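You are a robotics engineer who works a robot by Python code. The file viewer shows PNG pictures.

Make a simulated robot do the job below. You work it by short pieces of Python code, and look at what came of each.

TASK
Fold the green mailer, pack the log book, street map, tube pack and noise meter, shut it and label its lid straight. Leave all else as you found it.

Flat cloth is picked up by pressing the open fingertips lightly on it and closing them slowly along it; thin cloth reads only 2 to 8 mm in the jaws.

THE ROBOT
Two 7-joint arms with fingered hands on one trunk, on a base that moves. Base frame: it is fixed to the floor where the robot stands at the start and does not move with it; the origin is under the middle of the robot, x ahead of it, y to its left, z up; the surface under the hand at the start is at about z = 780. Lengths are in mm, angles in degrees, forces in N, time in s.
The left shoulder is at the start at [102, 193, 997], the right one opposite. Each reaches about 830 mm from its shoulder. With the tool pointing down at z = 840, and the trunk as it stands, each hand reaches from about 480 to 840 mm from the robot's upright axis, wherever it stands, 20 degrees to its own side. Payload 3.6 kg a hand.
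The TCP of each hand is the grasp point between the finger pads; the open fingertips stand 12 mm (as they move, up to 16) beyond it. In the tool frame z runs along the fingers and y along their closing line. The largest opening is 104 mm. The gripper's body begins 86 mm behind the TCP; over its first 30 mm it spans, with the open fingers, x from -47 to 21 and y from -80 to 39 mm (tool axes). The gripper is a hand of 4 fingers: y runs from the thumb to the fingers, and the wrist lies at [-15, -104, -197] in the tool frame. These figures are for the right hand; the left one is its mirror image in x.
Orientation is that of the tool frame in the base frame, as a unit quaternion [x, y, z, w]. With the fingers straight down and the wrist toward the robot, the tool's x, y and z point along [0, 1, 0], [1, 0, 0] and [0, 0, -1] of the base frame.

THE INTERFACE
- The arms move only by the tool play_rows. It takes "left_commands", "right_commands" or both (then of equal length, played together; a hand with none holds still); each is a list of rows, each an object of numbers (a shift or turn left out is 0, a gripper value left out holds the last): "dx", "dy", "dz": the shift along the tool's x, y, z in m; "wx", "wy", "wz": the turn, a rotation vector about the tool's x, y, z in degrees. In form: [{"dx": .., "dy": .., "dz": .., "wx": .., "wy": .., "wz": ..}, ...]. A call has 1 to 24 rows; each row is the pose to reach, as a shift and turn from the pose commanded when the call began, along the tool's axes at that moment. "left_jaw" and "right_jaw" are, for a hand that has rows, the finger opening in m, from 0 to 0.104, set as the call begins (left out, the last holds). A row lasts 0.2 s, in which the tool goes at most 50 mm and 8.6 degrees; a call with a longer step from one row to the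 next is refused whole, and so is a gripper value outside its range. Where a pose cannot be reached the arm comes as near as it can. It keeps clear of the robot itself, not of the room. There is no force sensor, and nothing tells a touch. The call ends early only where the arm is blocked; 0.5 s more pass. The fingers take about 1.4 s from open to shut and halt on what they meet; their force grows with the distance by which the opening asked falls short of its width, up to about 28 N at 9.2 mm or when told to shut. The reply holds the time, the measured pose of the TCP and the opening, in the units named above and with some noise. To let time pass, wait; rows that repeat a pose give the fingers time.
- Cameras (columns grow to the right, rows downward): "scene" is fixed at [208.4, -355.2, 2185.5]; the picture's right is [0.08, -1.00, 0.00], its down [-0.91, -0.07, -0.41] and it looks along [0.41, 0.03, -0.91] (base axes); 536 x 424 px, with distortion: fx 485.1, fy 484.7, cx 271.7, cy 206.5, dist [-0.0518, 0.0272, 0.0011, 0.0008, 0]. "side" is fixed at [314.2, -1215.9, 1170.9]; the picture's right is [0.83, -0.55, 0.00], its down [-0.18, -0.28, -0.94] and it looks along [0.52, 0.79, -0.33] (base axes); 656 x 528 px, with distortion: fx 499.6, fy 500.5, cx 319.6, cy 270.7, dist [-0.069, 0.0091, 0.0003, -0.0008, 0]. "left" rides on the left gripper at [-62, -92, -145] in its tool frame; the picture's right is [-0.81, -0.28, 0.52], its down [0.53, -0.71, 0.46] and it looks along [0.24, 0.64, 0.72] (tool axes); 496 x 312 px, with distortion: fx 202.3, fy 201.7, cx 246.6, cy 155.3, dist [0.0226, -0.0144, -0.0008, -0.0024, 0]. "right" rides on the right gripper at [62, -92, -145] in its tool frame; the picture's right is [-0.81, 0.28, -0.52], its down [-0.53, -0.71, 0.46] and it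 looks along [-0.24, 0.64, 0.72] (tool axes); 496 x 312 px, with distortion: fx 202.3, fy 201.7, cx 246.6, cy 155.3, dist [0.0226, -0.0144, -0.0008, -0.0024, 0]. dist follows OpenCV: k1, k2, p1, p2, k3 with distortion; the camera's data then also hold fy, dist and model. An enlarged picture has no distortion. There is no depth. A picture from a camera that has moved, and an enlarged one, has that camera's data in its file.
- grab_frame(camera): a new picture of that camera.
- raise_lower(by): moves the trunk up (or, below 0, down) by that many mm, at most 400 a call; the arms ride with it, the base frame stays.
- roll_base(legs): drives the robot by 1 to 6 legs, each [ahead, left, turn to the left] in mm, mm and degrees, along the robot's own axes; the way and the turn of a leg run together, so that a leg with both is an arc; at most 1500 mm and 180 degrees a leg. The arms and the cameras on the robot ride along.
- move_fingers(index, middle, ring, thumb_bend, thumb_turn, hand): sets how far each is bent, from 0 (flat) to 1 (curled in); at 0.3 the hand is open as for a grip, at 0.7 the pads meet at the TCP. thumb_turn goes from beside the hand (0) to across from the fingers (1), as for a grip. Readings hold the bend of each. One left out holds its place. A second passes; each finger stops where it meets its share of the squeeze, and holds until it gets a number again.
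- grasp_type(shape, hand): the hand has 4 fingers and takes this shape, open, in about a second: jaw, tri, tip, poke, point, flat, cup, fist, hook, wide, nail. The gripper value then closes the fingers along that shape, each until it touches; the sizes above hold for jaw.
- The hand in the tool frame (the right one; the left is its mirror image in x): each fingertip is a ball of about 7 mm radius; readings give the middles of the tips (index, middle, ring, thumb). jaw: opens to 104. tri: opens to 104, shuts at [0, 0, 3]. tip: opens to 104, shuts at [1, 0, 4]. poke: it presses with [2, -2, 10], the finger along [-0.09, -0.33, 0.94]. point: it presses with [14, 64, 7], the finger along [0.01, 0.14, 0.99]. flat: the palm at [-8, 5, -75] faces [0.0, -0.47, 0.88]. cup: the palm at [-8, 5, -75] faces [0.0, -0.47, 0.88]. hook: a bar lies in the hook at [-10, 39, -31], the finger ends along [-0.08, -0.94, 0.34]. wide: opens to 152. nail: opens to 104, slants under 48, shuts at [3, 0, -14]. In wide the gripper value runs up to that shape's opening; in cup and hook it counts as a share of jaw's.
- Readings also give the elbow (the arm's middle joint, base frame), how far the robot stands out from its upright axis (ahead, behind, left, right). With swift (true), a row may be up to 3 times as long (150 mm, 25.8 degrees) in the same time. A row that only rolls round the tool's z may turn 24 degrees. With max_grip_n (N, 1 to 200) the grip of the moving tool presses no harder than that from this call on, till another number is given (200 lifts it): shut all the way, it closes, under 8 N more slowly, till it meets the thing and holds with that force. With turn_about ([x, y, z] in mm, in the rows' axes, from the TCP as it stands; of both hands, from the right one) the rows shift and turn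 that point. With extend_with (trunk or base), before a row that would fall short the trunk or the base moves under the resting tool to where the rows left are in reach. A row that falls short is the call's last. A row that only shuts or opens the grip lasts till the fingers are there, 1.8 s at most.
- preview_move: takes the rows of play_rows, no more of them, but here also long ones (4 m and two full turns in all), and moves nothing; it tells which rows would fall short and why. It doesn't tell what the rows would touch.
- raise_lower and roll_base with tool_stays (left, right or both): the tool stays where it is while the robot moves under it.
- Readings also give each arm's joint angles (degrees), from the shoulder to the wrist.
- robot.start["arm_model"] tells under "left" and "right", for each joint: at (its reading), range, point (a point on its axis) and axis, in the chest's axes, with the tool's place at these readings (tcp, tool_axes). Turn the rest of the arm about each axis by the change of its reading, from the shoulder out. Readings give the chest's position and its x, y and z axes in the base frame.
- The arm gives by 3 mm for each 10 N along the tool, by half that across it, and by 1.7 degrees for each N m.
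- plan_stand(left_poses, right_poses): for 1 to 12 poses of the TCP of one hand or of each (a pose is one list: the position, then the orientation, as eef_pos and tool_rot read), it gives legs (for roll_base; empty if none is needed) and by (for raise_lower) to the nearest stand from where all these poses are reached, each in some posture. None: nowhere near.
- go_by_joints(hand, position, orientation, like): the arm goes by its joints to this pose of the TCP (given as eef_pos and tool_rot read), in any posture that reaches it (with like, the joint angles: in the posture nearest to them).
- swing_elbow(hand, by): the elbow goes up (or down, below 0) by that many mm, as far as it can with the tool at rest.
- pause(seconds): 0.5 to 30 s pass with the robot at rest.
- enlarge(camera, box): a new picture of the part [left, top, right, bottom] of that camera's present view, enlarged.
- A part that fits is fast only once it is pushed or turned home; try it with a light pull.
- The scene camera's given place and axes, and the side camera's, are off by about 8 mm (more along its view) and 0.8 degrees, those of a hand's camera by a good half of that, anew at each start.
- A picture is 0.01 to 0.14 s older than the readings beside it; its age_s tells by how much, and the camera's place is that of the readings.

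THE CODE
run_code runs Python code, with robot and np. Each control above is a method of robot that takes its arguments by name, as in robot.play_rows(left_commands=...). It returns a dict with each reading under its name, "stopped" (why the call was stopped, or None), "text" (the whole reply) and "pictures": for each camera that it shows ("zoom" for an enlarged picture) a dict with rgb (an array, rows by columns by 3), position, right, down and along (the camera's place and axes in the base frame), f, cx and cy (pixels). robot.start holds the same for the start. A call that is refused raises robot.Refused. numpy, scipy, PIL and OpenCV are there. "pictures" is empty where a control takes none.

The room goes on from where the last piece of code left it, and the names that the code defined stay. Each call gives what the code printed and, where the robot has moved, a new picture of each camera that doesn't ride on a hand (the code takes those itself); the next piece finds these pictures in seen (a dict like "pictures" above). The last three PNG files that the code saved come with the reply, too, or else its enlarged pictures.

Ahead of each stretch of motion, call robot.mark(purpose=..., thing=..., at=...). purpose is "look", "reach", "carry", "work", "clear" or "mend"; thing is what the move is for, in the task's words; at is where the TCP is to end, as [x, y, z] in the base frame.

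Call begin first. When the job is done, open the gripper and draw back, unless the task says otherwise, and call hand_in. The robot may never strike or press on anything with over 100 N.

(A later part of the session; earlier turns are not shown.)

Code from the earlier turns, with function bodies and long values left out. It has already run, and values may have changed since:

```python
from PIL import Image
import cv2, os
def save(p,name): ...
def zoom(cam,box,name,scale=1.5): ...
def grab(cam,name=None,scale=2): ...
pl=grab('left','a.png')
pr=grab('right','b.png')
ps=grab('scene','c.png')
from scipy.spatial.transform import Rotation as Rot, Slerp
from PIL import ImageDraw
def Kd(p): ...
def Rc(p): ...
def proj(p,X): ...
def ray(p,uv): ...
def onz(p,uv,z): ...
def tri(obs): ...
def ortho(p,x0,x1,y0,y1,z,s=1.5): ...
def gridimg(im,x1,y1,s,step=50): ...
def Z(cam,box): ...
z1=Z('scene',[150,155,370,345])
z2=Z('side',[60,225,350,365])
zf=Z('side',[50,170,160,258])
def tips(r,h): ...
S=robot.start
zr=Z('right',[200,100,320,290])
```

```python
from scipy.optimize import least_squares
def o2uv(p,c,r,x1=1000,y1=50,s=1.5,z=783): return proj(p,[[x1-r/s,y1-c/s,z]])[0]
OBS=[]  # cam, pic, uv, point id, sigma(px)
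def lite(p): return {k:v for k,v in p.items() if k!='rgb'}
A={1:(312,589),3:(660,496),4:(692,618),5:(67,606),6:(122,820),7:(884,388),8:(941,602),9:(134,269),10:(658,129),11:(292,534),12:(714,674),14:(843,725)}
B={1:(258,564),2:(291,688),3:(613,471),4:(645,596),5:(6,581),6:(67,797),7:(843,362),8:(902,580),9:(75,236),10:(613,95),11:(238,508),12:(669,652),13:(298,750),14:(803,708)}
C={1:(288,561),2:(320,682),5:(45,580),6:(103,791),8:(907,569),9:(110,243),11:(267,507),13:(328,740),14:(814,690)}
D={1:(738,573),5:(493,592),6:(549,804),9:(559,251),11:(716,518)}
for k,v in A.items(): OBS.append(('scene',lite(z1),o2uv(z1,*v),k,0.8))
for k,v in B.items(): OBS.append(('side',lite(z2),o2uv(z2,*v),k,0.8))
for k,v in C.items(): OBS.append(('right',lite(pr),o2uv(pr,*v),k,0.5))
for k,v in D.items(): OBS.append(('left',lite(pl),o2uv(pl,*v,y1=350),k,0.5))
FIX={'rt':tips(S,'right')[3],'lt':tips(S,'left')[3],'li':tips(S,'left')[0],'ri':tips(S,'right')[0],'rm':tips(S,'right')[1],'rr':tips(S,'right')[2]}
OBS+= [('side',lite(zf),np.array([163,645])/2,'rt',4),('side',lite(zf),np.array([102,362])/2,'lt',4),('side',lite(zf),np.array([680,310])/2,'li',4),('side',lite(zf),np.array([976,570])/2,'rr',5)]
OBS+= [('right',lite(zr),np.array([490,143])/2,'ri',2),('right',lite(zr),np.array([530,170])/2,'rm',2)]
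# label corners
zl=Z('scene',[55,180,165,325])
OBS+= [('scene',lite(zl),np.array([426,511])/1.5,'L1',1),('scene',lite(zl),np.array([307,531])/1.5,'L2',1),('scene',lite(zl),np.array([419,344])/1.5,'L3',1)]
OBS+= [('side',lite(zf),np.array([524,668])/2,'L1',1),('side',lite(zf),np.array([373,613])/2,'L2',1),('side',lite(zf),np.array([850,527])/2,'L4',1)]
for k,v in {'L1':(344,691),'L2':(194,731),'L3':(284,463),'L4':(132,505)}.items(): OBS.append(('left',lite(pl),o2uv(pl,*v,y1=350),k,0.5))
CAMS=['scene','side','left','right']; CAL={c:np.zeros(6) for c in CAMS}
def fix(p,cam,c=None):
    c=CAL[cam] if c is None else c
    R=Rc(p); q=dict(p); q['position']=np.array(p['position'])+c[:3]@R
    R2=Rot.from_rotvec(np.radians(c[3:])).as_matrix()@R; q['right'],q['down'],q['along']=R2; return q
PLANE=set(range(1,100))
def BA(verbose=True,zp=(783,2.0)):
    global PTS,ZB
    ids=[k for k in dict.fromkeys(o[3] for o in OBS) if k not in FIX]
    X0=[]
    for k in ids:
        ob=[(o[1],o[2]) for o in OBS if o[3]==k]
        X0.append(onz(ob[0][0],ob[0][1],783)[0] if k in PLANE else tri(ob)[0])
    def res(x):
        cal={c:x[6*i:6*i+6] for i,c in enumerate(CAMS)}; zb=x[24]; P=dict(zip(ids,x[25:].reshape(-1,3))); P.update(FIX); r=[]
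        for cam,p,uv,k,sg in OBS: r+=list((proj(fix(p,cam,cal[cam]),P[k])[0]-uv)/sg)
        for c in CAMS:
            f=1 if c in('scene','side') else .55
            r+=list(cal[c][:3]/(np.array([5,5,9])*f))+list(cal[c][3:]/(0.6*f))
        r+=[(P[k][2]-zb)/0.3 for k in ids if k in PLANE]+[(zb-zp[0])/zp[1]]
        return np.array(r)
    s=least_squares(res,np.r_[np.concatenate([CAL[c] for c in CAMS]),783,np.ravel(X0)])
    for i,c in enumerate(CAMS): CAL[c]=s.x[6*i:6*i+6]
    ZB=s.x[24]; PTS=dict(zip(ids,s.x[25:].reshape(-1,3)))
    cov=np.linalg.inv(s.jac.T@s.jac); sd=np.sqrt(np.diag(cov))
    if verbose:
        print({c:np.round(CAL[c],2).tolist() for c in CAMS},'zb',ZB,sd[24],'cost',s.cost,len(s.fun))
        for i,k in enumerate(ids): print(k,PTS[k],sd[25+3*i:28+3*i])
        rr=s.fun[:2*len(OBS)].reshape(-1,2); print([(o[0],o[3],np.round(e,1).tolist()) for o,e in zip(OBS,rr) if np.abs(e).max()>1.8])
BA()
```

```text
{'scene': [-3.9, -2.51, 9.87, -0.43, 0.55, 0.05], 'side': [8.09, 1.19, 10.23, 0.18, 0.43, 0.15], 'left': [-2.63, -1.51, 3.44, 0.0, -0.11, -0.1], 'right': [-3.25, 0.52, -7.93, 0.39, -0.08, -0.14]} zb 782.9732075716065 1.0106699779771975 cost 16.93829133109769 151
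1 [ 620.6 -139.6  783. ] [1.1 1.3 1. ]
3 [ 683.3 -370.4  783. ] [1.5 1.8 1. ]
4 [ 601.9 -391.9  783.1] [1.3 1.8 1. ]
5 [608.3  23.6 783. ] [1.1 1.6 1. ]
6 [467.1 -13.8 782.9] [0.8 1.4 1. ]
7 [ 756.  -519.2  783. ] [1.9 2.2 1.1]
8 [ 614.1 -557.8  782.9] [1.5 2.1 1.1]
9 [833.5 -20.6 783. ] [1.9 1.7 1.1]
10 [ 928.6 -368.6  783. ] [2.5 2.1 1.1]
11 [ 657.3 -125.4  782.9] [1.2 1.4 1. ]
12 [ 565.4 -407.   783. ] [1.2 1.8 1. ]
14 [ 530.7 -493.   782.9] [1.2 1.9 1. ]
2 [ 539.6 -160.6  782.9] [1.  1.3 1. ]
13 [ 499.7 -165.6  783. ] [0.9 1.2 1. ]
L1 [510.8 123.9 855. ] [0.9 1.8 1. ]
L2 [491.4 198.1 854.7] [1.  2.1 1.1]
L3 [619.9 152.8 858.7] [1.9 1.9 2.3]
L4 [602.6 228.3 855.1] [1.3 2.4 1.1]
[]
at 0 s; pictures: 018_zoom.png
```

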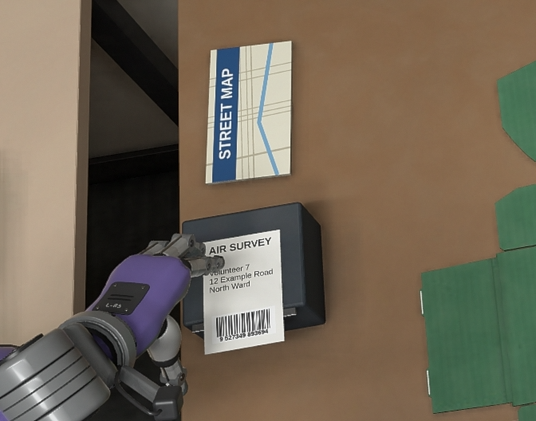

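```python
ctr=(PTS[1]+PTS[2]+PTS[3]+PTS[4])/4
vv=(PTS[5]+PTS[6]-PTS[7]-PTS[8]); ang=np.degrees(np.arctan2(vv[1],vv[0]))-90
print(ctr,ang)
BOX={'o':np.array([ctr[0],ctr[1],780.]),'a':ang}
def RB(): return Rot.from_euler('z',BOX['a'],degrees=True)
def W(p): return BOX['o']+RB().apply(np.array(p,float))
def Bx(p): return RB().inv().apply(np.array(p,float)-BOX['o'])
def Z(cam,box): return fix(robot.enlarge(camera=cam,box=box)['pictures']['zoom'],cam)
def G(cam): return fix(robot.grab_frame(camera=cam)['pictures'][cam],cam)
def orthoB(p,u0,u1,v0,v1,w,s=2,step=20,lab=2):
    us=np.arange(u1,u0,-1/s); vs=np.arange(v1,v0,-1/s)
    U,V=np.meshgrid(us,vs,indexing='ij'); P=W(np.stack([U.ravel(),V.ravel(),np.full(U.size,w)],1))
    uv=proj(p,P).astype(np.float32).reshape(U.shape+(2,))
    im=Image.fromarray(cv2.remap(p['rgb'],uv[...,0],uv[...,1],cv2.INTER_CUBIC)); d=ImageDraw.Draw(im)
    for u in np.arange(np.ceil(u0/step)*step,u1,step):
        r=(u1-u)*s
        if int(u/step)%lab==0: d.text((2,r-5),str(int(u)),fill=(255,255,0))
        for v in np.arange(np.ceil(v0/step)*step,v1,step):
            c=(v1-v)*s; d.point([(c,r),(c+1,r),(c-1,r),(c,r+1),(c,r-1)],fill=(255,255,0))
    for v in np.arange(np.ceil(v0/step)*step,v1,step):
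        if int(v/step)%lab==0: d.text(((v1-v)*s-8,2),str(int(v)),fill=(255,255,0))
    return im
for k in PTS: print(k,Bx(PTS[k]))
orthoB(fix(z1,'scene'),-180,400,-300,300,3,2).save('a.png')
za=Z('scene',[270,215,365,335]); orthoB(za,-170,180,-300,-60,3,4,10).save('b.png')
orthoB(fix(z2,'side'),-170,180,-300,-60,3,4,10).save('c.png')
```

```text
[ 611.3 -265.6  783. ] 15.171569443663785
1 [ 41.9 119.2   3. ]
3 [  42. -120.    3.]
4 [ -42.2 -119.4    3.1]
5 [ 72.7 279.9   3. ]
6 [-73.3 280.8   2.9]
7 [  73.3 -282.6    3. ]
8 [ -73.8 -282.7    2.9]
9 [278.6 178.4   3. ]
10 [ 279.2 -182.4    3. ]
11 [ 81.  123.3   2.9]
12 [ -81.4 -124.5    3. ]
14 [-137.3 -198.3    2.9]
2 [-41.7 120.1   2.9]
13 [-81.6 125.7   3. ]
L1 [  5.  402.3  75. ]
L2 [  5.6 479.   74.7]
L3 [117.7 401.6  78.7]
L4 [120.9 479.   75.1]
at 0 s; pictures: a.png, b.png, c.png
```

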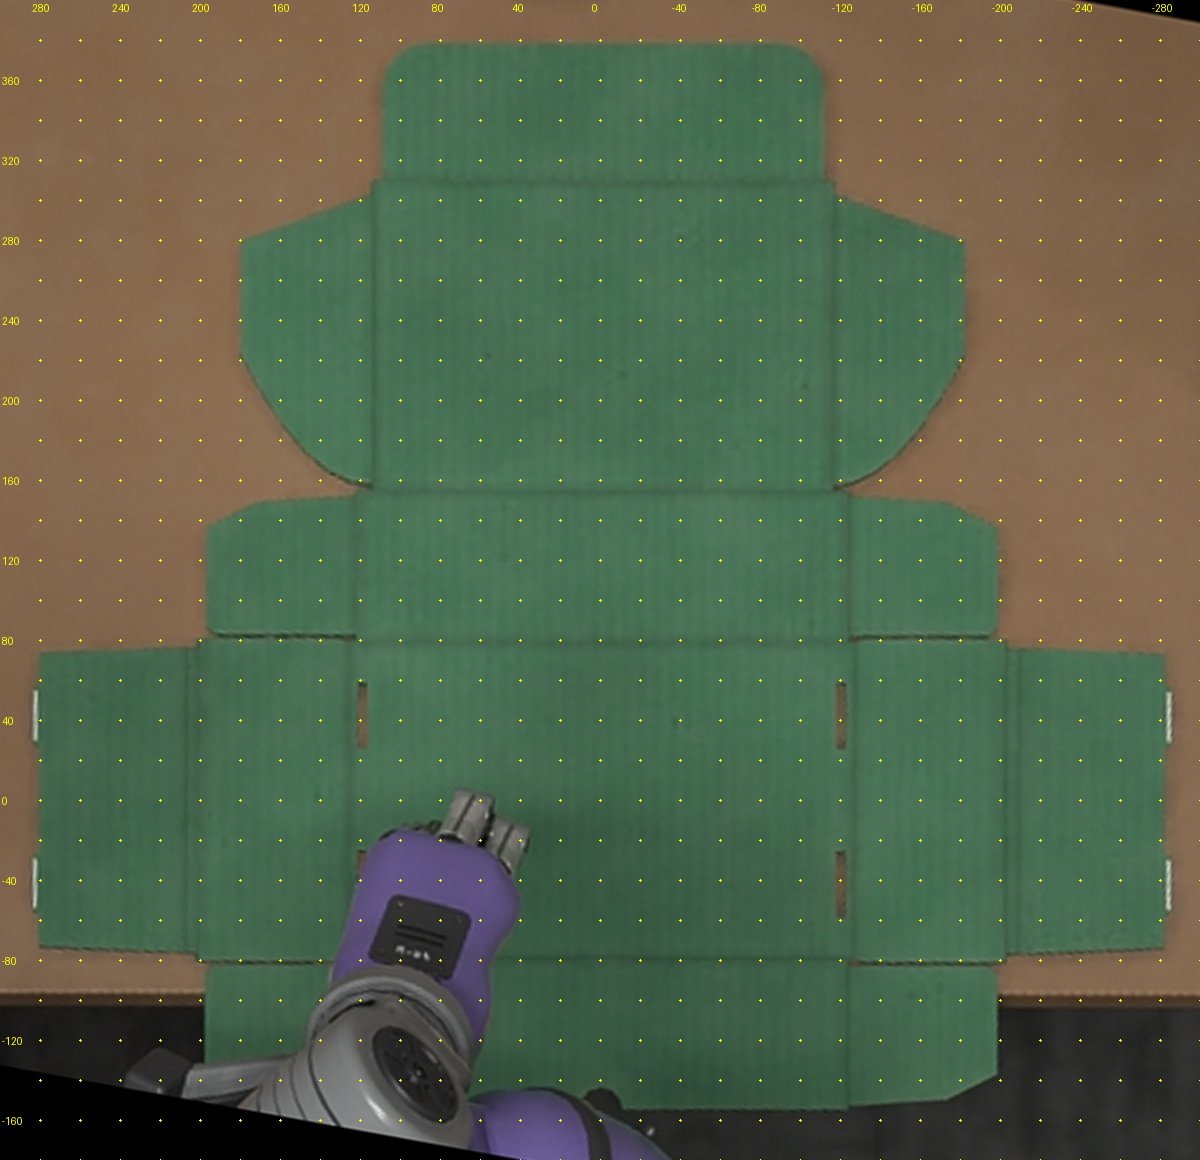

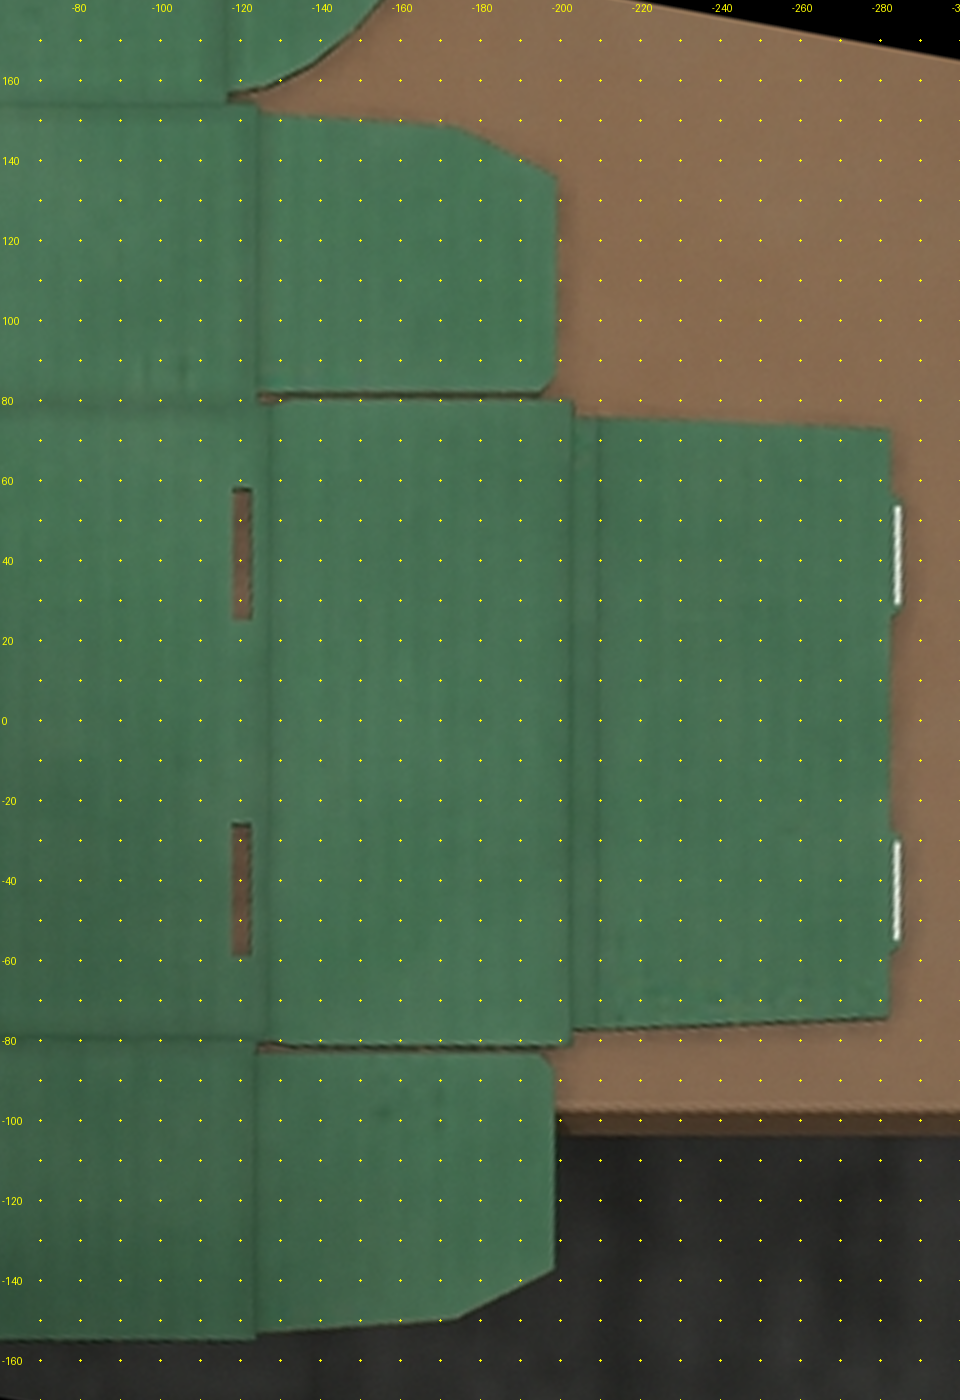

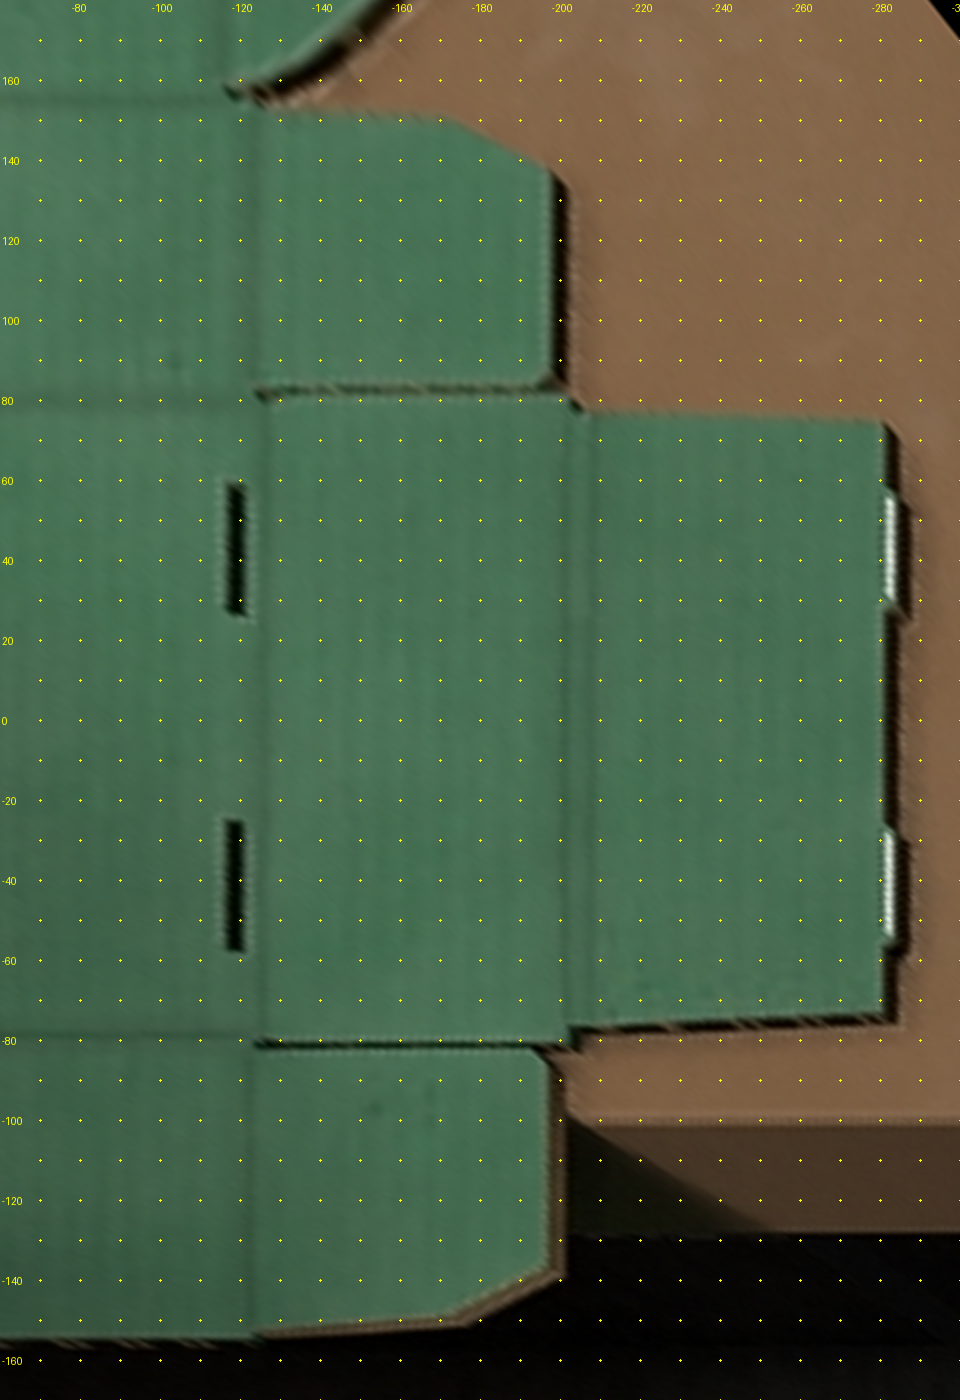

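```python
def show(p,name,scale=2):
    im=Image.fromarray(p['rgb']); im.resize((int(im.width*scale),int(im.height*scale)),Image.LANCZOS).save(name)
zb=Z('side',[260,225,350,300]); show(zb,'a.png')
zc=Z('side',[220,290,320,360]); show(zc,'b.png')
zs=Z('scene',[60,60,536,380]); orthoB(zs,-140,620,-1050,560,0,0.9,50,2).save('c.png')
```

```text
at 0 s; pictures: a.png, b.png, c.png
```

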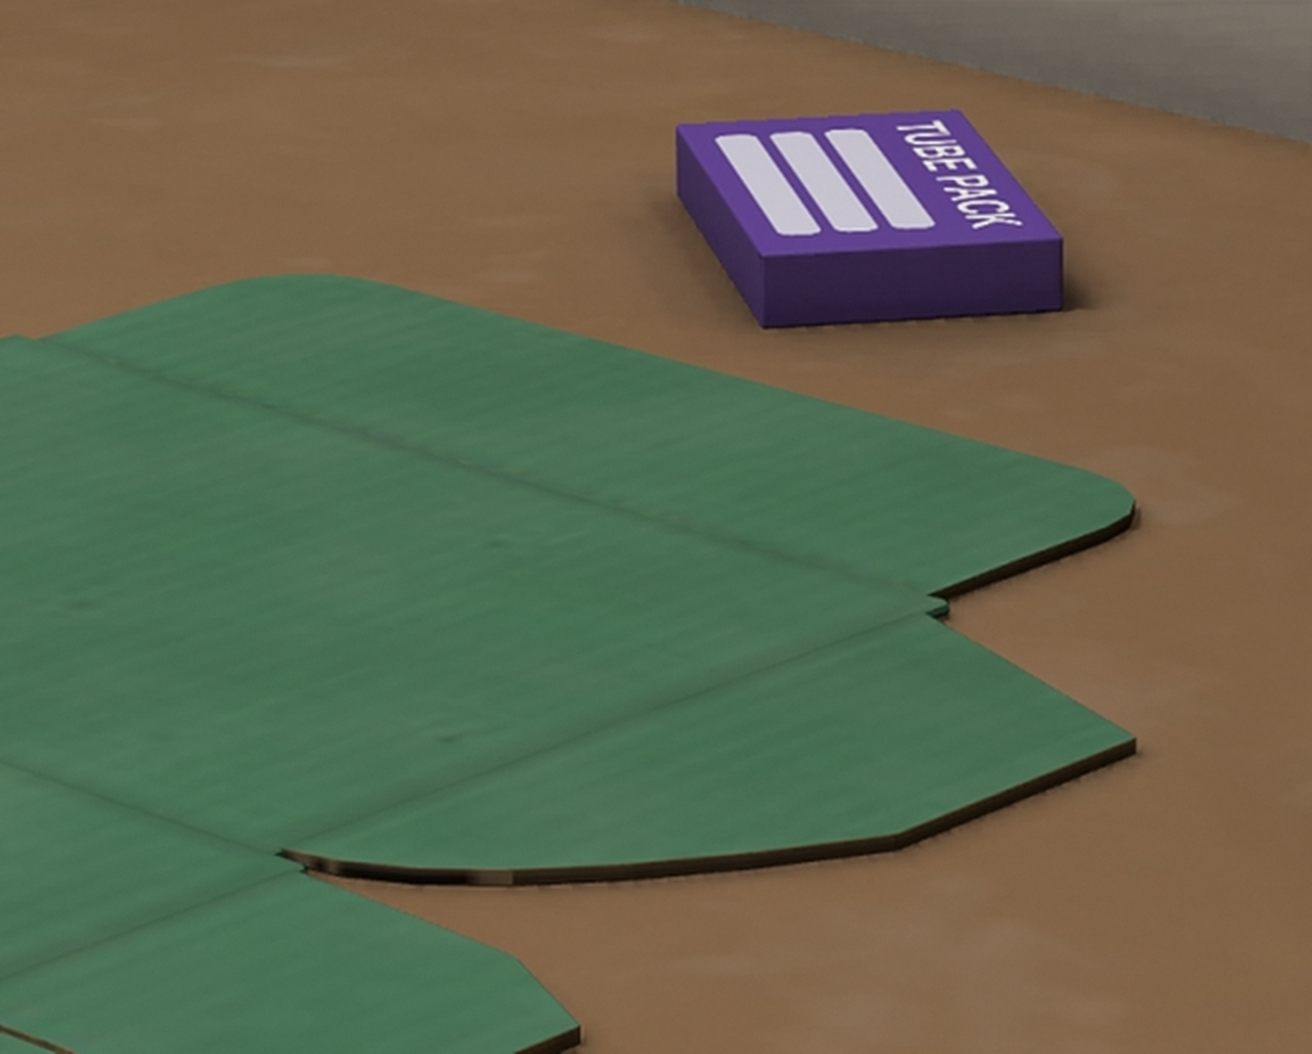

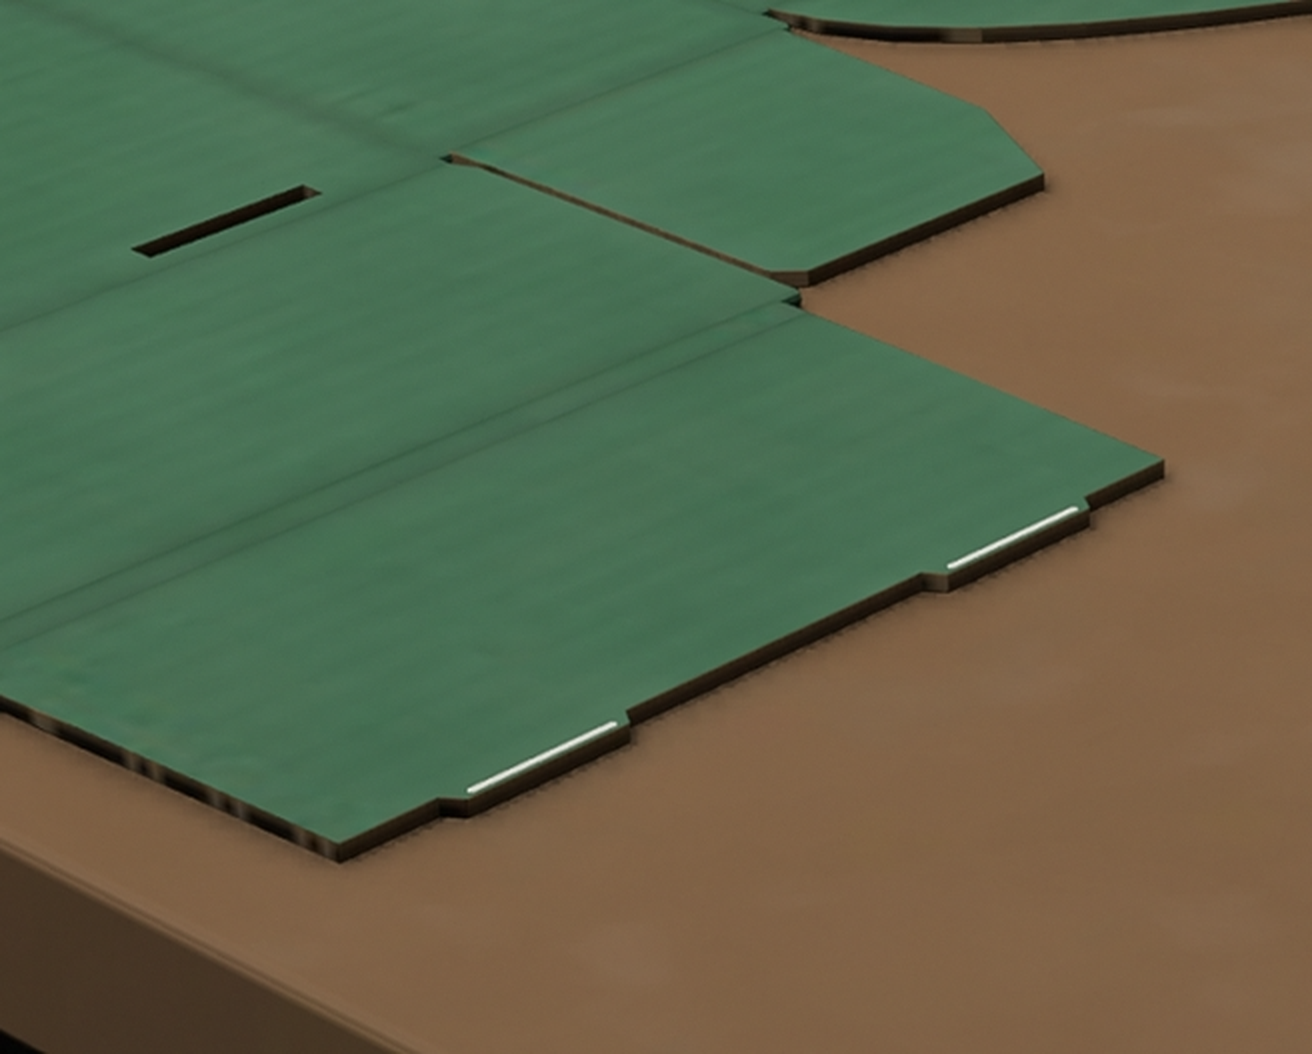

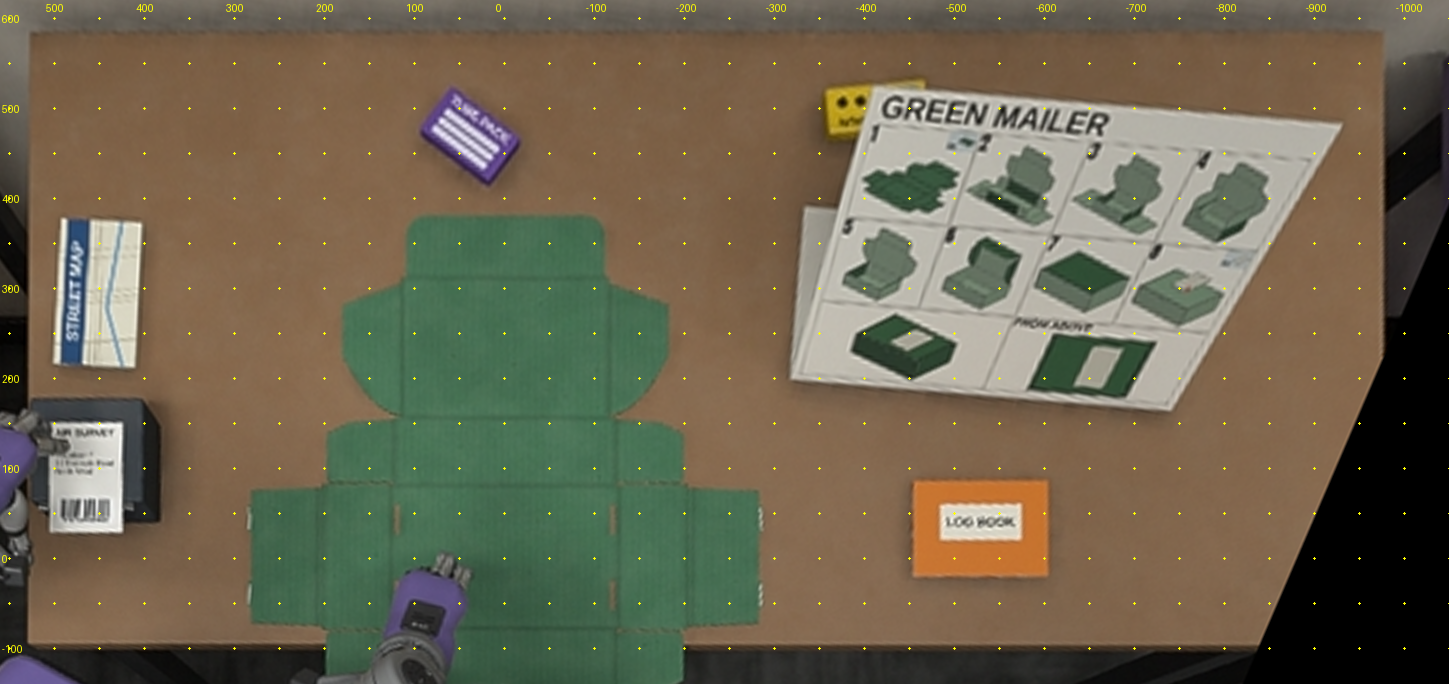

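```python
AM=robot.start['arm_model']
def fk(h,q):
    m=AM[h]; R=np.eye(3); t=np.zeros(3); pts=[]
    for i in range(7):
        a=np.array(m['axis'][i]); a=a/np.linalg.norm(a); p=np.array(m['point'][i]); pts.append(R@p+t)
        Ri=Rot.from_rotvec(a*np.radians(q[i]-m['at'][i])).as_matrix()
        t=t+R@(p-Ri@p); R=R@Ri
    return R@np.array(m['tcp'])+t, R@np.array(m['tool_axes']).T, pts
def chest(r): return np.array(r['chest position']),np.array(r['chest axes']).T
def ik(h,P,R,ch,q0,wq=0.02):
    c,C=ch; Pc=C.T@(P-c); Rc_=C.T@R.as_matrix(); rg=np.array(AM[h]['range']); q0=np.clip(q0,rg[:,0]+1.1,rg[:,1]-1.1)
    def f(q):
        p,Rm,_=fk(h,q); return np.r_[p-Pc,200*Rot.from_matrix(Rm@Rc_.T).as_rotvec(),wq*(q-q0)]
    s=least_squares(f,q0,bounds=(rg[:,0]+1,rg[:,1]-1),max_nfev=60)
    pts=fk(h,s.x)[2]; return s.x,np.linalg.norm(s.fun[:6]),c+C@pts[3],c+C@pts[5]
for h in('left','right'):
    c,C=chest(S); p,R,pts=fk(h,S[h+'_joint angles']); print(c+C@p,[c+C@x for x in pts])
# tool orientation in the box frame: yaw (about w), pitch (fingers swing forward), roll (about tool y)
R0=Rot.from_matrix(np.array([[0,1,0],[1,0,0],[0,0,-1.]]).T)
def OB(yaw=0,pitch=0,roll=0):
    return Rot.from_euler('z',yaw,degrees=True)*Rot.from_euler('y',-pitch,degrees=True)*Rot.from_euler('x',roll,degrees=True)*R0
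def OW(*a,**k): return RB()*OB(*a,**k)
print(OB(0,30).apply([0,0,1]),OB(90).apply([0,1,0]),OB(0,0,20).apply([0,0,1]))
def pose7(p,o): return list(map(float,W(p)))+list(map(float,(RB()*o).as_quat()))
print(robot.plan_stand(left_poses=[pose7([-140,60,0],OB(0,40)),pose7([240,190,10],OB(-90,20)),pose7([0,280,10],OB(-90,20)),pose7([0,120,30],OB(-90)),pose7([0,100,170],OB(-90))],right_poses=[pose7([0,-40,12],OB(45)),pose7([0,-280,10],OB(90,20)),pose7([0,-120,30],OB(90))]))
help(robot.play_rows)
```

```text
[505.5 187.2 922.4] [array([101.3, 124.4, 998.3]), array([101.3, 192.4, 998.3]), array([161.8, 258.3, 970.8]), array([323.1, 401.1, 924.3]), array([366.4, 344.1, 989.3]), array([ 400.8,  202. , 1119.5]), array([ 434. ,  202. , 1075.6])]
[ 469.5 -215.7  947.4] [array([ 101.3, -124.8,  998.3]), array([ 101.3, -192.8,  998.3]), array([ 153.8, -267.7,  978. ]), array([ 295.9, -433.7,  950.1]), array([ 335.3, -377. , 1017.8]), array([ 365.1, -230.8, 1144.6]), array([ 398.2, -230.7, 1100.7])]
[ 0.5  0.  -0.9] [0. 1. 0.] [ 0.   0.3 -0.9]
{'stopped': None, 'text': 'legs: None\nby: None', 'legs': None, 'by': None, 'pictures': {}}
Help on function call in module __main__:

call(**given)
at 0 s; pictures: scene, side
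```

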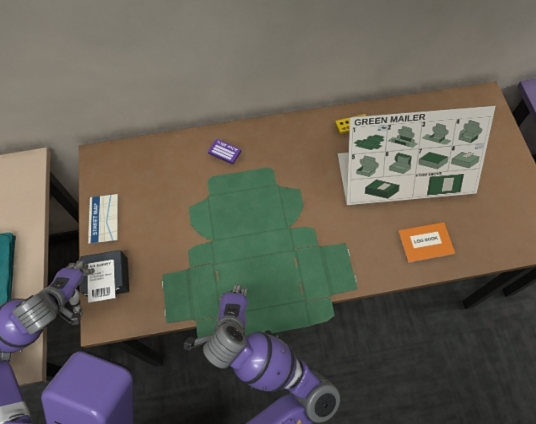

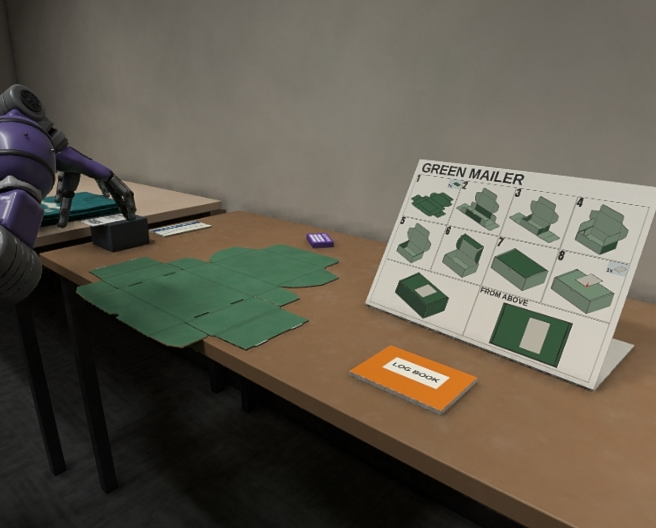

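```python
def chestB(D,up=0,pitch=38,v=0,fx=86):
    c=W([-D+fx,v,230.6+up]); C=(RB()*Rot.from_euler('y',pitch,degrees=True)).as_matrix(); return c,C
T={'front':([-140,60,0],OB(0,40)),'frontY':([-140,60,0],OB(-30,30)),'lid':([240,190,10],OB(-90,20)),'lid0':([240,150,10],OB(-30,20)),'flap':([0,280,10],OB(-90,20)),'flap0':([-80,250,10],OB(0,20)),'sq':([0,120,30],OB(-90)),'top':([0,100,170],OB(-90)),'top20':([0,100,170],OB(-90,25)),'hold':([0,40,12],OB(-45)),'hold0':([0,40,12],OB(0))}
q0=np.array(S['left_joint angles'])
for D,up,pt in[(520,0,38),(600,0,38),(520,120,25),(600,120,25)]:
    print('D',D,up)
    for k,(p,o) in T.items():
        q,e,el,wr=ik('left',W(p),RB()*o,chestB(D,up,pt),q0); print('  ',k,round(e,1),np.round(q),Bx(el).round())
for k,(p,o) in T.items():
    r=robot.plan_stand(left_poses=[pose7(p,o)]); print(k,r['legs'],r['by'])
```

```text
D 520 0
   front 39.9 [  67.   26.  -95.  143.  -63. -114.   67.] [-279.  302.  -40.]
   frontY 74.5 [ 45.  65. -43. 143.  -0. -28.  58.] [-377.  466.   70.]
   lid 61.7 [119.  17. -43.  11. 100. -85. -98.] [-115.  267.  193.]
   lid0 0.0 [ 96.  28. -37.  69.  59. -52. -12.] [-165.  323.   87.]
   flap 0.0 [  76.   37.    3.   77.   95. -114.  -70.] [-241.  380.   41.]
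   flap0 40.8 [ 31.  49.  13. 143.  40. -77.  31.] [-414.  431.   15.]
   sq 0.0 [  88.   32.  -27.   99.   85. -102.  -41.] [-192.  346.   65.]
   top 0.0 [ 108.   24.  -25.   92.   90. -114.  -29.] [-136.  307.  143.]
   top20 0.0 [  93.   22.   -6.   95.   96. -106.  -34.] [-162.  305.   77.]
   hold 0.0 [ 91.  33. -46. 118.  57. -86.  19.] [-188.  346.   70.]
   hold0 0.0 [  96.   25.  -56.  122.   33. -109.   66.] [-163.  305.   75.]
D 600 0
   front 10.7 [  77.   35.  -82.  143.  -35. -102.   74.] [-324.  346.    7.]
   frontY 17.9 [ 64.  53. -47. 143.  14. -55.  48.] [-391.  430.   45.]
   lid 113.9 [119.  15. -35.  11.  92. -74. -99.] [-193.  258.  193.]
   lid0 3.5 [117.   8. -27.  12.  67. -44. -49.] [-188.  220.  186.]
   flap 0.1 [  97.   33.  -12.   46.   88. -111.  -85.] [-256.  357.  108.]
   flap0 0.0 [ 68.  75. -39. 138.  25. -65.  66.] [-429.  489.  143.]
   sq 0.0 [  99.   24.  -31.   74.   80. -101.  -54.] [-232.  307.  100.]
   top 0.0 [ 117.   18.  -29.   66.   82. -112.  -46.] [-198.  275.  184.]
   top20 0.0 [ 105.   19.  -12.   69.   91. -105.  -49.] [-214.  287.  127.]
   hold 0.0 [ 96.  27. -46.  97.  58. -82.   6.] [-243.  314.   84.]
   hold0 0.0 [100.  22. -56. 104.  33. -99.  57.] [-228.  289.   92.]
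D 520 120
   front 0.0 [  59.   36. -109.  133.  -55. -106.   94.] [-276.  354.  113.]
   frontY 0.0 [ 41.  59. -76. 141. -37. -52.  77.] [-360.  446.  166.]
   lid 74.4 [  97.   18.  -63.   11.  121.  -74. -108.] [-122.  263.  260.]
   lid0 0.0 [ 75.  25. -40.  58.  64. -37. -24.] [-179.  305.  171.]
   flap 0.1 [  55.   39.   -8.   67.   96. -101.  -88.] [-268.  386.  145.]
   flap0 0.0 [ 50.  81. -71. 140. -15. -59.  95.] [-374.  496.  277.]
   sq 0.0 [ 65.  36. -36.  95.  81. -86. -52.] [-230.  361.  154.]
   top 0.0 [  79.   31.  -30.  100.   86. -101.  -37.] [-179.  339.  199.]
   top20 0.0 [ 63.  25.  -8.  97.  93. -98. -48.] [-217.  318.  136.]
   hold 0.0 [ 69.  37. -59. 112.  47. -67.  17.] [-222.  363.  165.]
   hold0 0.0 [ 71.  29. -67. 117.  20. -93.  69.] [-202.  322.  153.]
D 600 120
   front 0.0 [ 61.  38. -97. 127. -45. -93.  95.] [-342.  361.  127.]
   frontY 0.0 [ 38.  51. -56. 131. -16. -42.  60.] [-434.  422.  138.]
   lid 126.3 [  99.   16.  -70.   11.  127.  -62. -108.] [-198.  252.  265.]
   lid0 21.5 [ 93.   7. -36.  11.  85. -31. -62.] [-198.  215.  247.]
   flap 0.2 [  83.   29.  -16.   25.   83. -103. -106.] [-247.  336.  217.]
   flap0 0.0 [ 49.  70. -55. 128.  -1. -54.  79.] [-429.  478.  230.]
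   sq 0.0 [ 76.  25. -36.  70.  78. -89. -64.] [-257.  310.  177.]
   top 0.0 [  88.   23.  -33.   75.   81. -101.  -51.] [-223.  300.  232.]
   top20 0.0 [ 77.  21. -14.  72.  90. -98. -60.] [-247.  296.  183.]
   hold 0.0 [ 74.  29. -55.  92.  53. -64.   4.] [-269.  324.  170.]
   hold0 0.0 [ 76.  24. -64.  99.  24. -84.  61.] [-258.  297.  168.]
front [[0.0, -75.0, 0.0]] 0.0
frontY [] 0.0
lid [[225.0, -75.0, 0.0]] 0.0
lid0 [[75.0, 0.0, 0.0]] -100.0
flap [] 0.0
flap0 [] 0.0
sq [[75.0, 0.0, 0.0]] 0.0
top [[75.0, -75.0, 0.0]] 0.0
top20 [[75.0, 0.0, 0.0]] 0.0
hold [[75.0, -75.0, 0.0]] 0.0
hold0 [[150.0, -75.0, 0.0]] 0.0
at 0 s; pictures: scene, side
```

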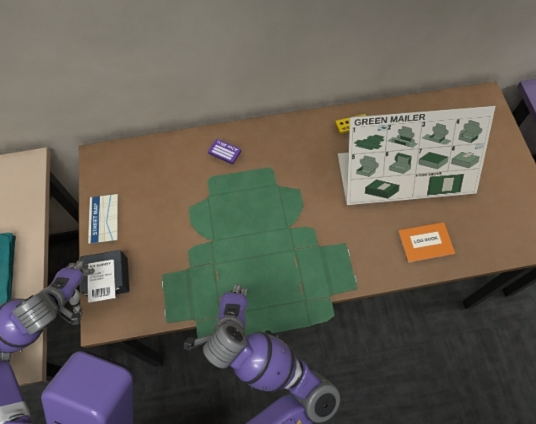

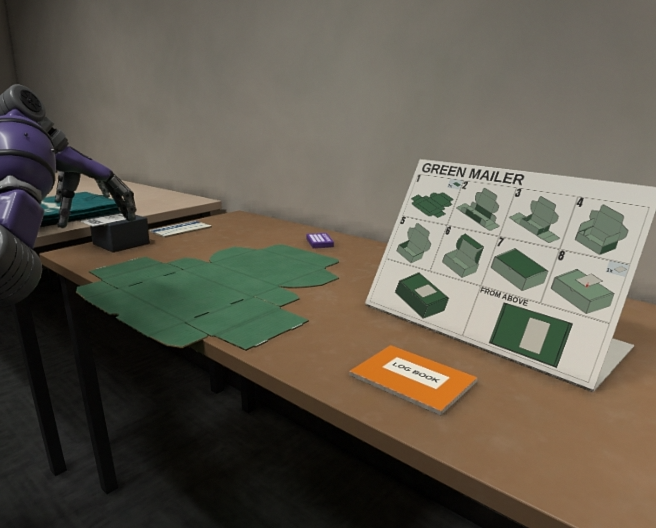

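```python
CMD={}; ST={}
def sync(r,hs=('left','right')):
    for h in hs: CMD[h]=(np.array(r[h+'_eef_pos'],float),Rot.from_quat(r[h+'_tool_rot']))
def upd(r):
    ST.update({k:v for k,v in r.items() if k not in('pictures',)})
    if r.get('stopped'): print('STOPPED:',r['stopped'])
    return r
def rep(hs=('left','right')):
    for h in hs:
        p=np.array(ST[h+'_eef_pos']); R=Rot.from_quat(ST[h+'_tool_rot'])
        print(h,'tcp',Bx(p),'err',RB().inv().apply(p-CMD[h][0]),'rot err',np.degrees((RB().inv()*R*CMD[h][1].inv()*RB()).as_rotvec()),'w',ST[h+'_grip_width'],ST[h+'_shape'],'q',np.round(ST[h+'_joint angles']),'el',Bx(ST[h+'_elbow']).round())
        print('   tips',Bx(tips(ST,h)).round(1).tolist())
    print('t',ST['t'],'base',ST['robot x, y, heading'],'chest',Bx(ST['chest position']))
robot.mark(purpose='reach',thing='green mailer',at=[float(x) for x in W([0,-40,12])])
r=upd(robot.raise_lower(by=100)); sync(r); print(r['text'])
```

```text
t: 1.8
left_eef_pos: [507.5, 186.3, 1019.8]
left_tool_rot: [0.707, 0.707, -0.002, -0.002]
left_grip_width: 103.8
left_shape: jaw
left_bend: [0.3, 0.3, 0.3, 0.3, 0.97]
left_fingertips: [[-4.9, 57.2, 3.0], [11.8, 59.2, 4.1], [27.6, 60.1, -0.2], [0.0, -59.6, 2.2]]
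left_joint angles: [98.7, 42.2, -32.2, 121.9, 56.4, -115.1, 49.6]
left_elbow: [314.4, 389.4, 1018.2]
right_eef_pos: [470.4, -216.7, 1045.3]
right_tool_rot: [0.707, 0.707, -0.003, -0.001]
right_grip_width: 103.5
right_shape: jaw
right_bend: [0.3, 0.3, 0.3, 0.3, 0.97]
right_fingertips: [[6.6, 58.5, 3.5], [-11.1, 59.3, 3.7], [-27.9, 59.3, 0.7], [-0.6, -59.5, 2.5]]
right_joint angles: [102.5, 50.8, -30.6, 126.4, 67.3, -115.1, 52.5]
right_elbow: [285.5, -426.2, 1044.2]
trunk travel left (down, up): [-325.0, 211.0]
robot x, y, heading: [-0.7, -2.3, 0.0]
stands out: [582.0, 279.0, 467.0, 502.0]
chest position: [65.6, 0.0, 1105.3]
chest axes: [[0.8387, 0.0, -0.5446], [0.0, 1.0, 0.0], [0.5446, 0.0, 0.8387]]
at 2 s; pictures: scene, side
```

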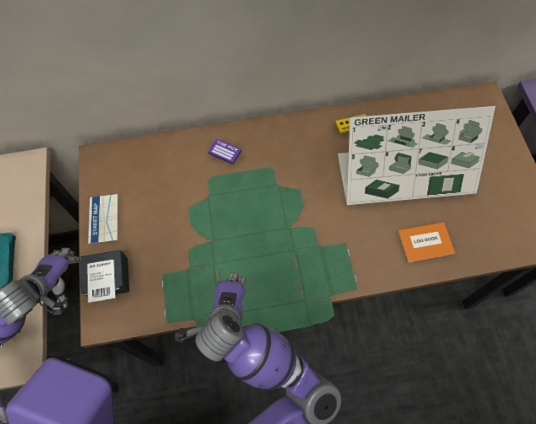

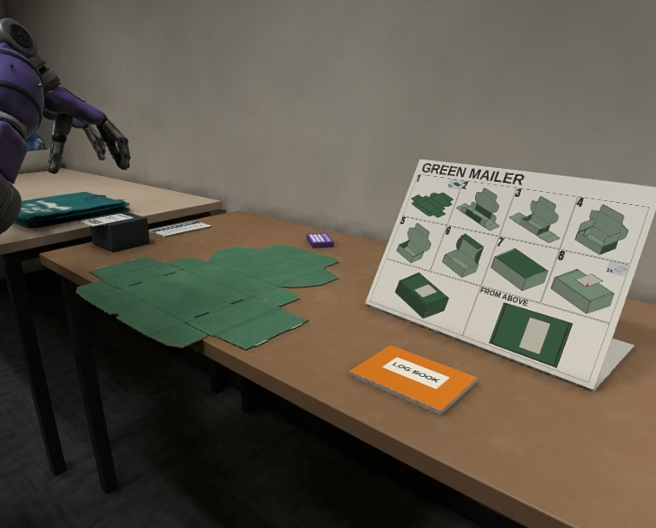

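```python
def leg_to(uv,head=None):
    x,y,h=ST['robot x, y, heading']; tgt=W([uv[0],uv[1],0])[:2]; head=BOX['a'] if head is None else head
    d=Rot.from_euler('z',-h,degrees=True).apply([tgt[0]-x,tgt[1]-y,0])[:2]; th=np.radians(head-h)
    if abs(th)>1e-3:
        V=np.array([[np.sin(th),-(1-np.cos(th))],[1-np.cos(th),np.sin(th)]])/th; d=np.linalg.solve(V,d)
    return [float(d[0]),float(d[1]),float(head-h)]
zlab=Z('scene',[70,185,140,310])
lg=leg_to([-515,0]); print(lg)
r=upd(robot.roll_base(legs=[lg])); sync(r); rep(); print(Bx(list(ST['robot x, y, heading'][:2])+[780]))
pl=G('left'); pr=G('right'); show(pl,'a.png'); show(pr,'b.png')
```

```text
[61.60945312456663, -410.9989020194312, 15.171569443663785]
left tcp [ -8.7 188.8 241. ] err [0. 0. 0.] rot err [-0.  0.  0.] w 103.8 jaw q [  99.   42.  -32.  122.   56. -115.   50.] el [-199.  395.  239.]
   tips [[48.4, 183.3, 237.9], [50.6, 199.9, 236.8], [51.7, 215.7, 241.1], [-68.3, 189.4, 238.9]]
right tcp [ -47.7 -213.6  267. ] err [0. 0. 0.] rot err [ 0.  0. -0.] w 103.5 jaw q [ 103.   51.  -30.  126.   67. -115.   52.] el [-234. -422.  267.]
   tips [[10.8, -207.6, 263.3], [11.5, -225.3, 263.1], [11.3, -242.1, 266.1], [-107.2, -213.7, 264.7]]
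t 6.1 base [111.9, -395.7, 14.6] chest [-450.     6.1  324.9]
[-516.1    5.2    0. ]
at 6 s; pictures: scene, side, a.png, b.png
```

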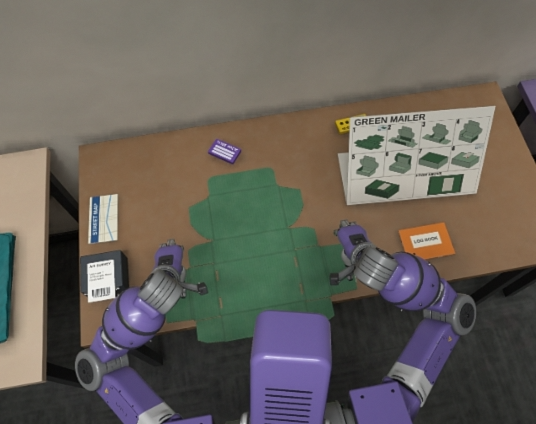

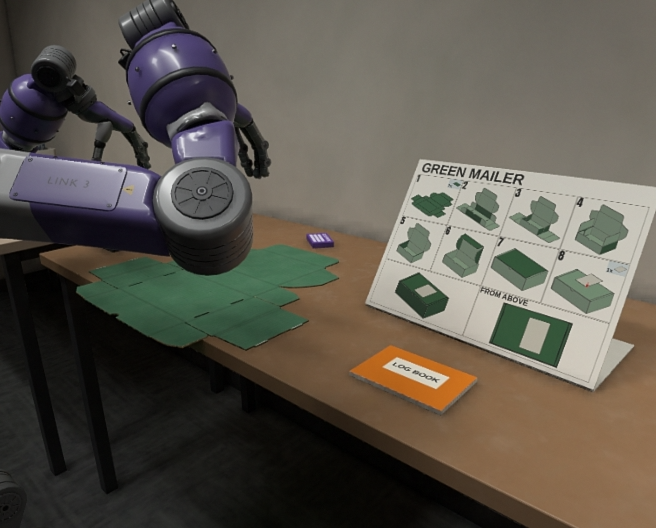

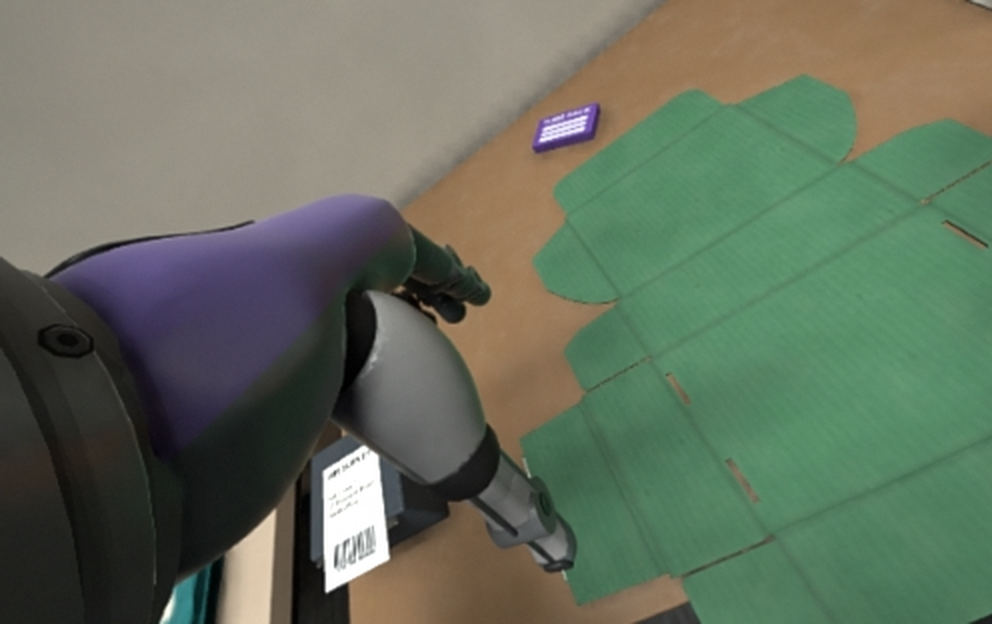

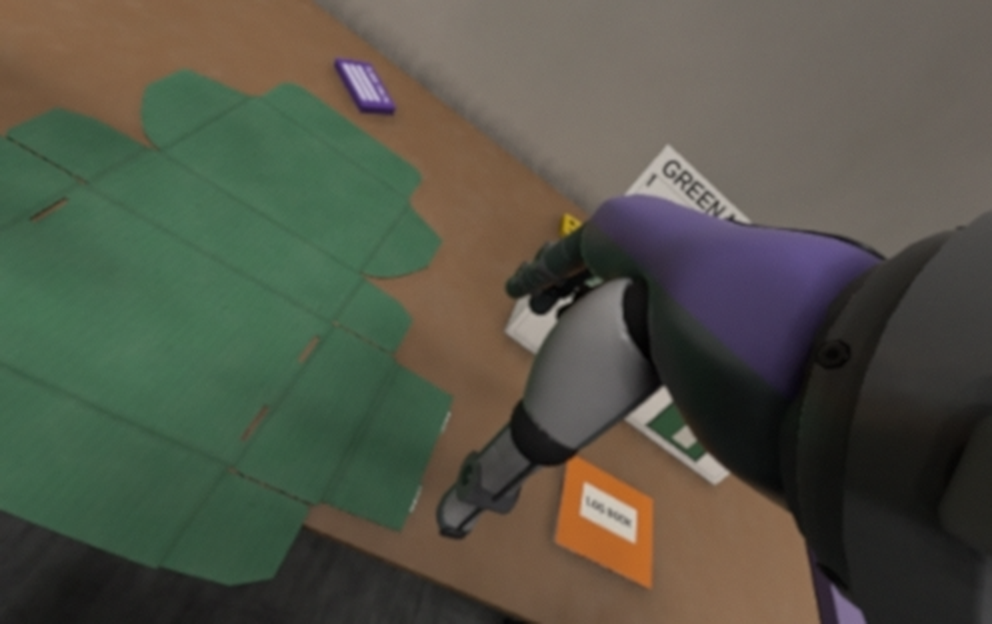

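```python
RAW={'left':robot.grab_frame(camera='left')['pictures']['left'],'right':robot.grab_frame(camera='right')['pictures']['right']}
orthoB(fix(RAW['left'],'left'),-170,390,-220,300,3,2).save('a.png')
orthoB(fix(RAW['right'],'right'),-170,390,-300,220,3,2).save('b.png')
```

```text
at 6 s; pictures: a.png, b.png
```

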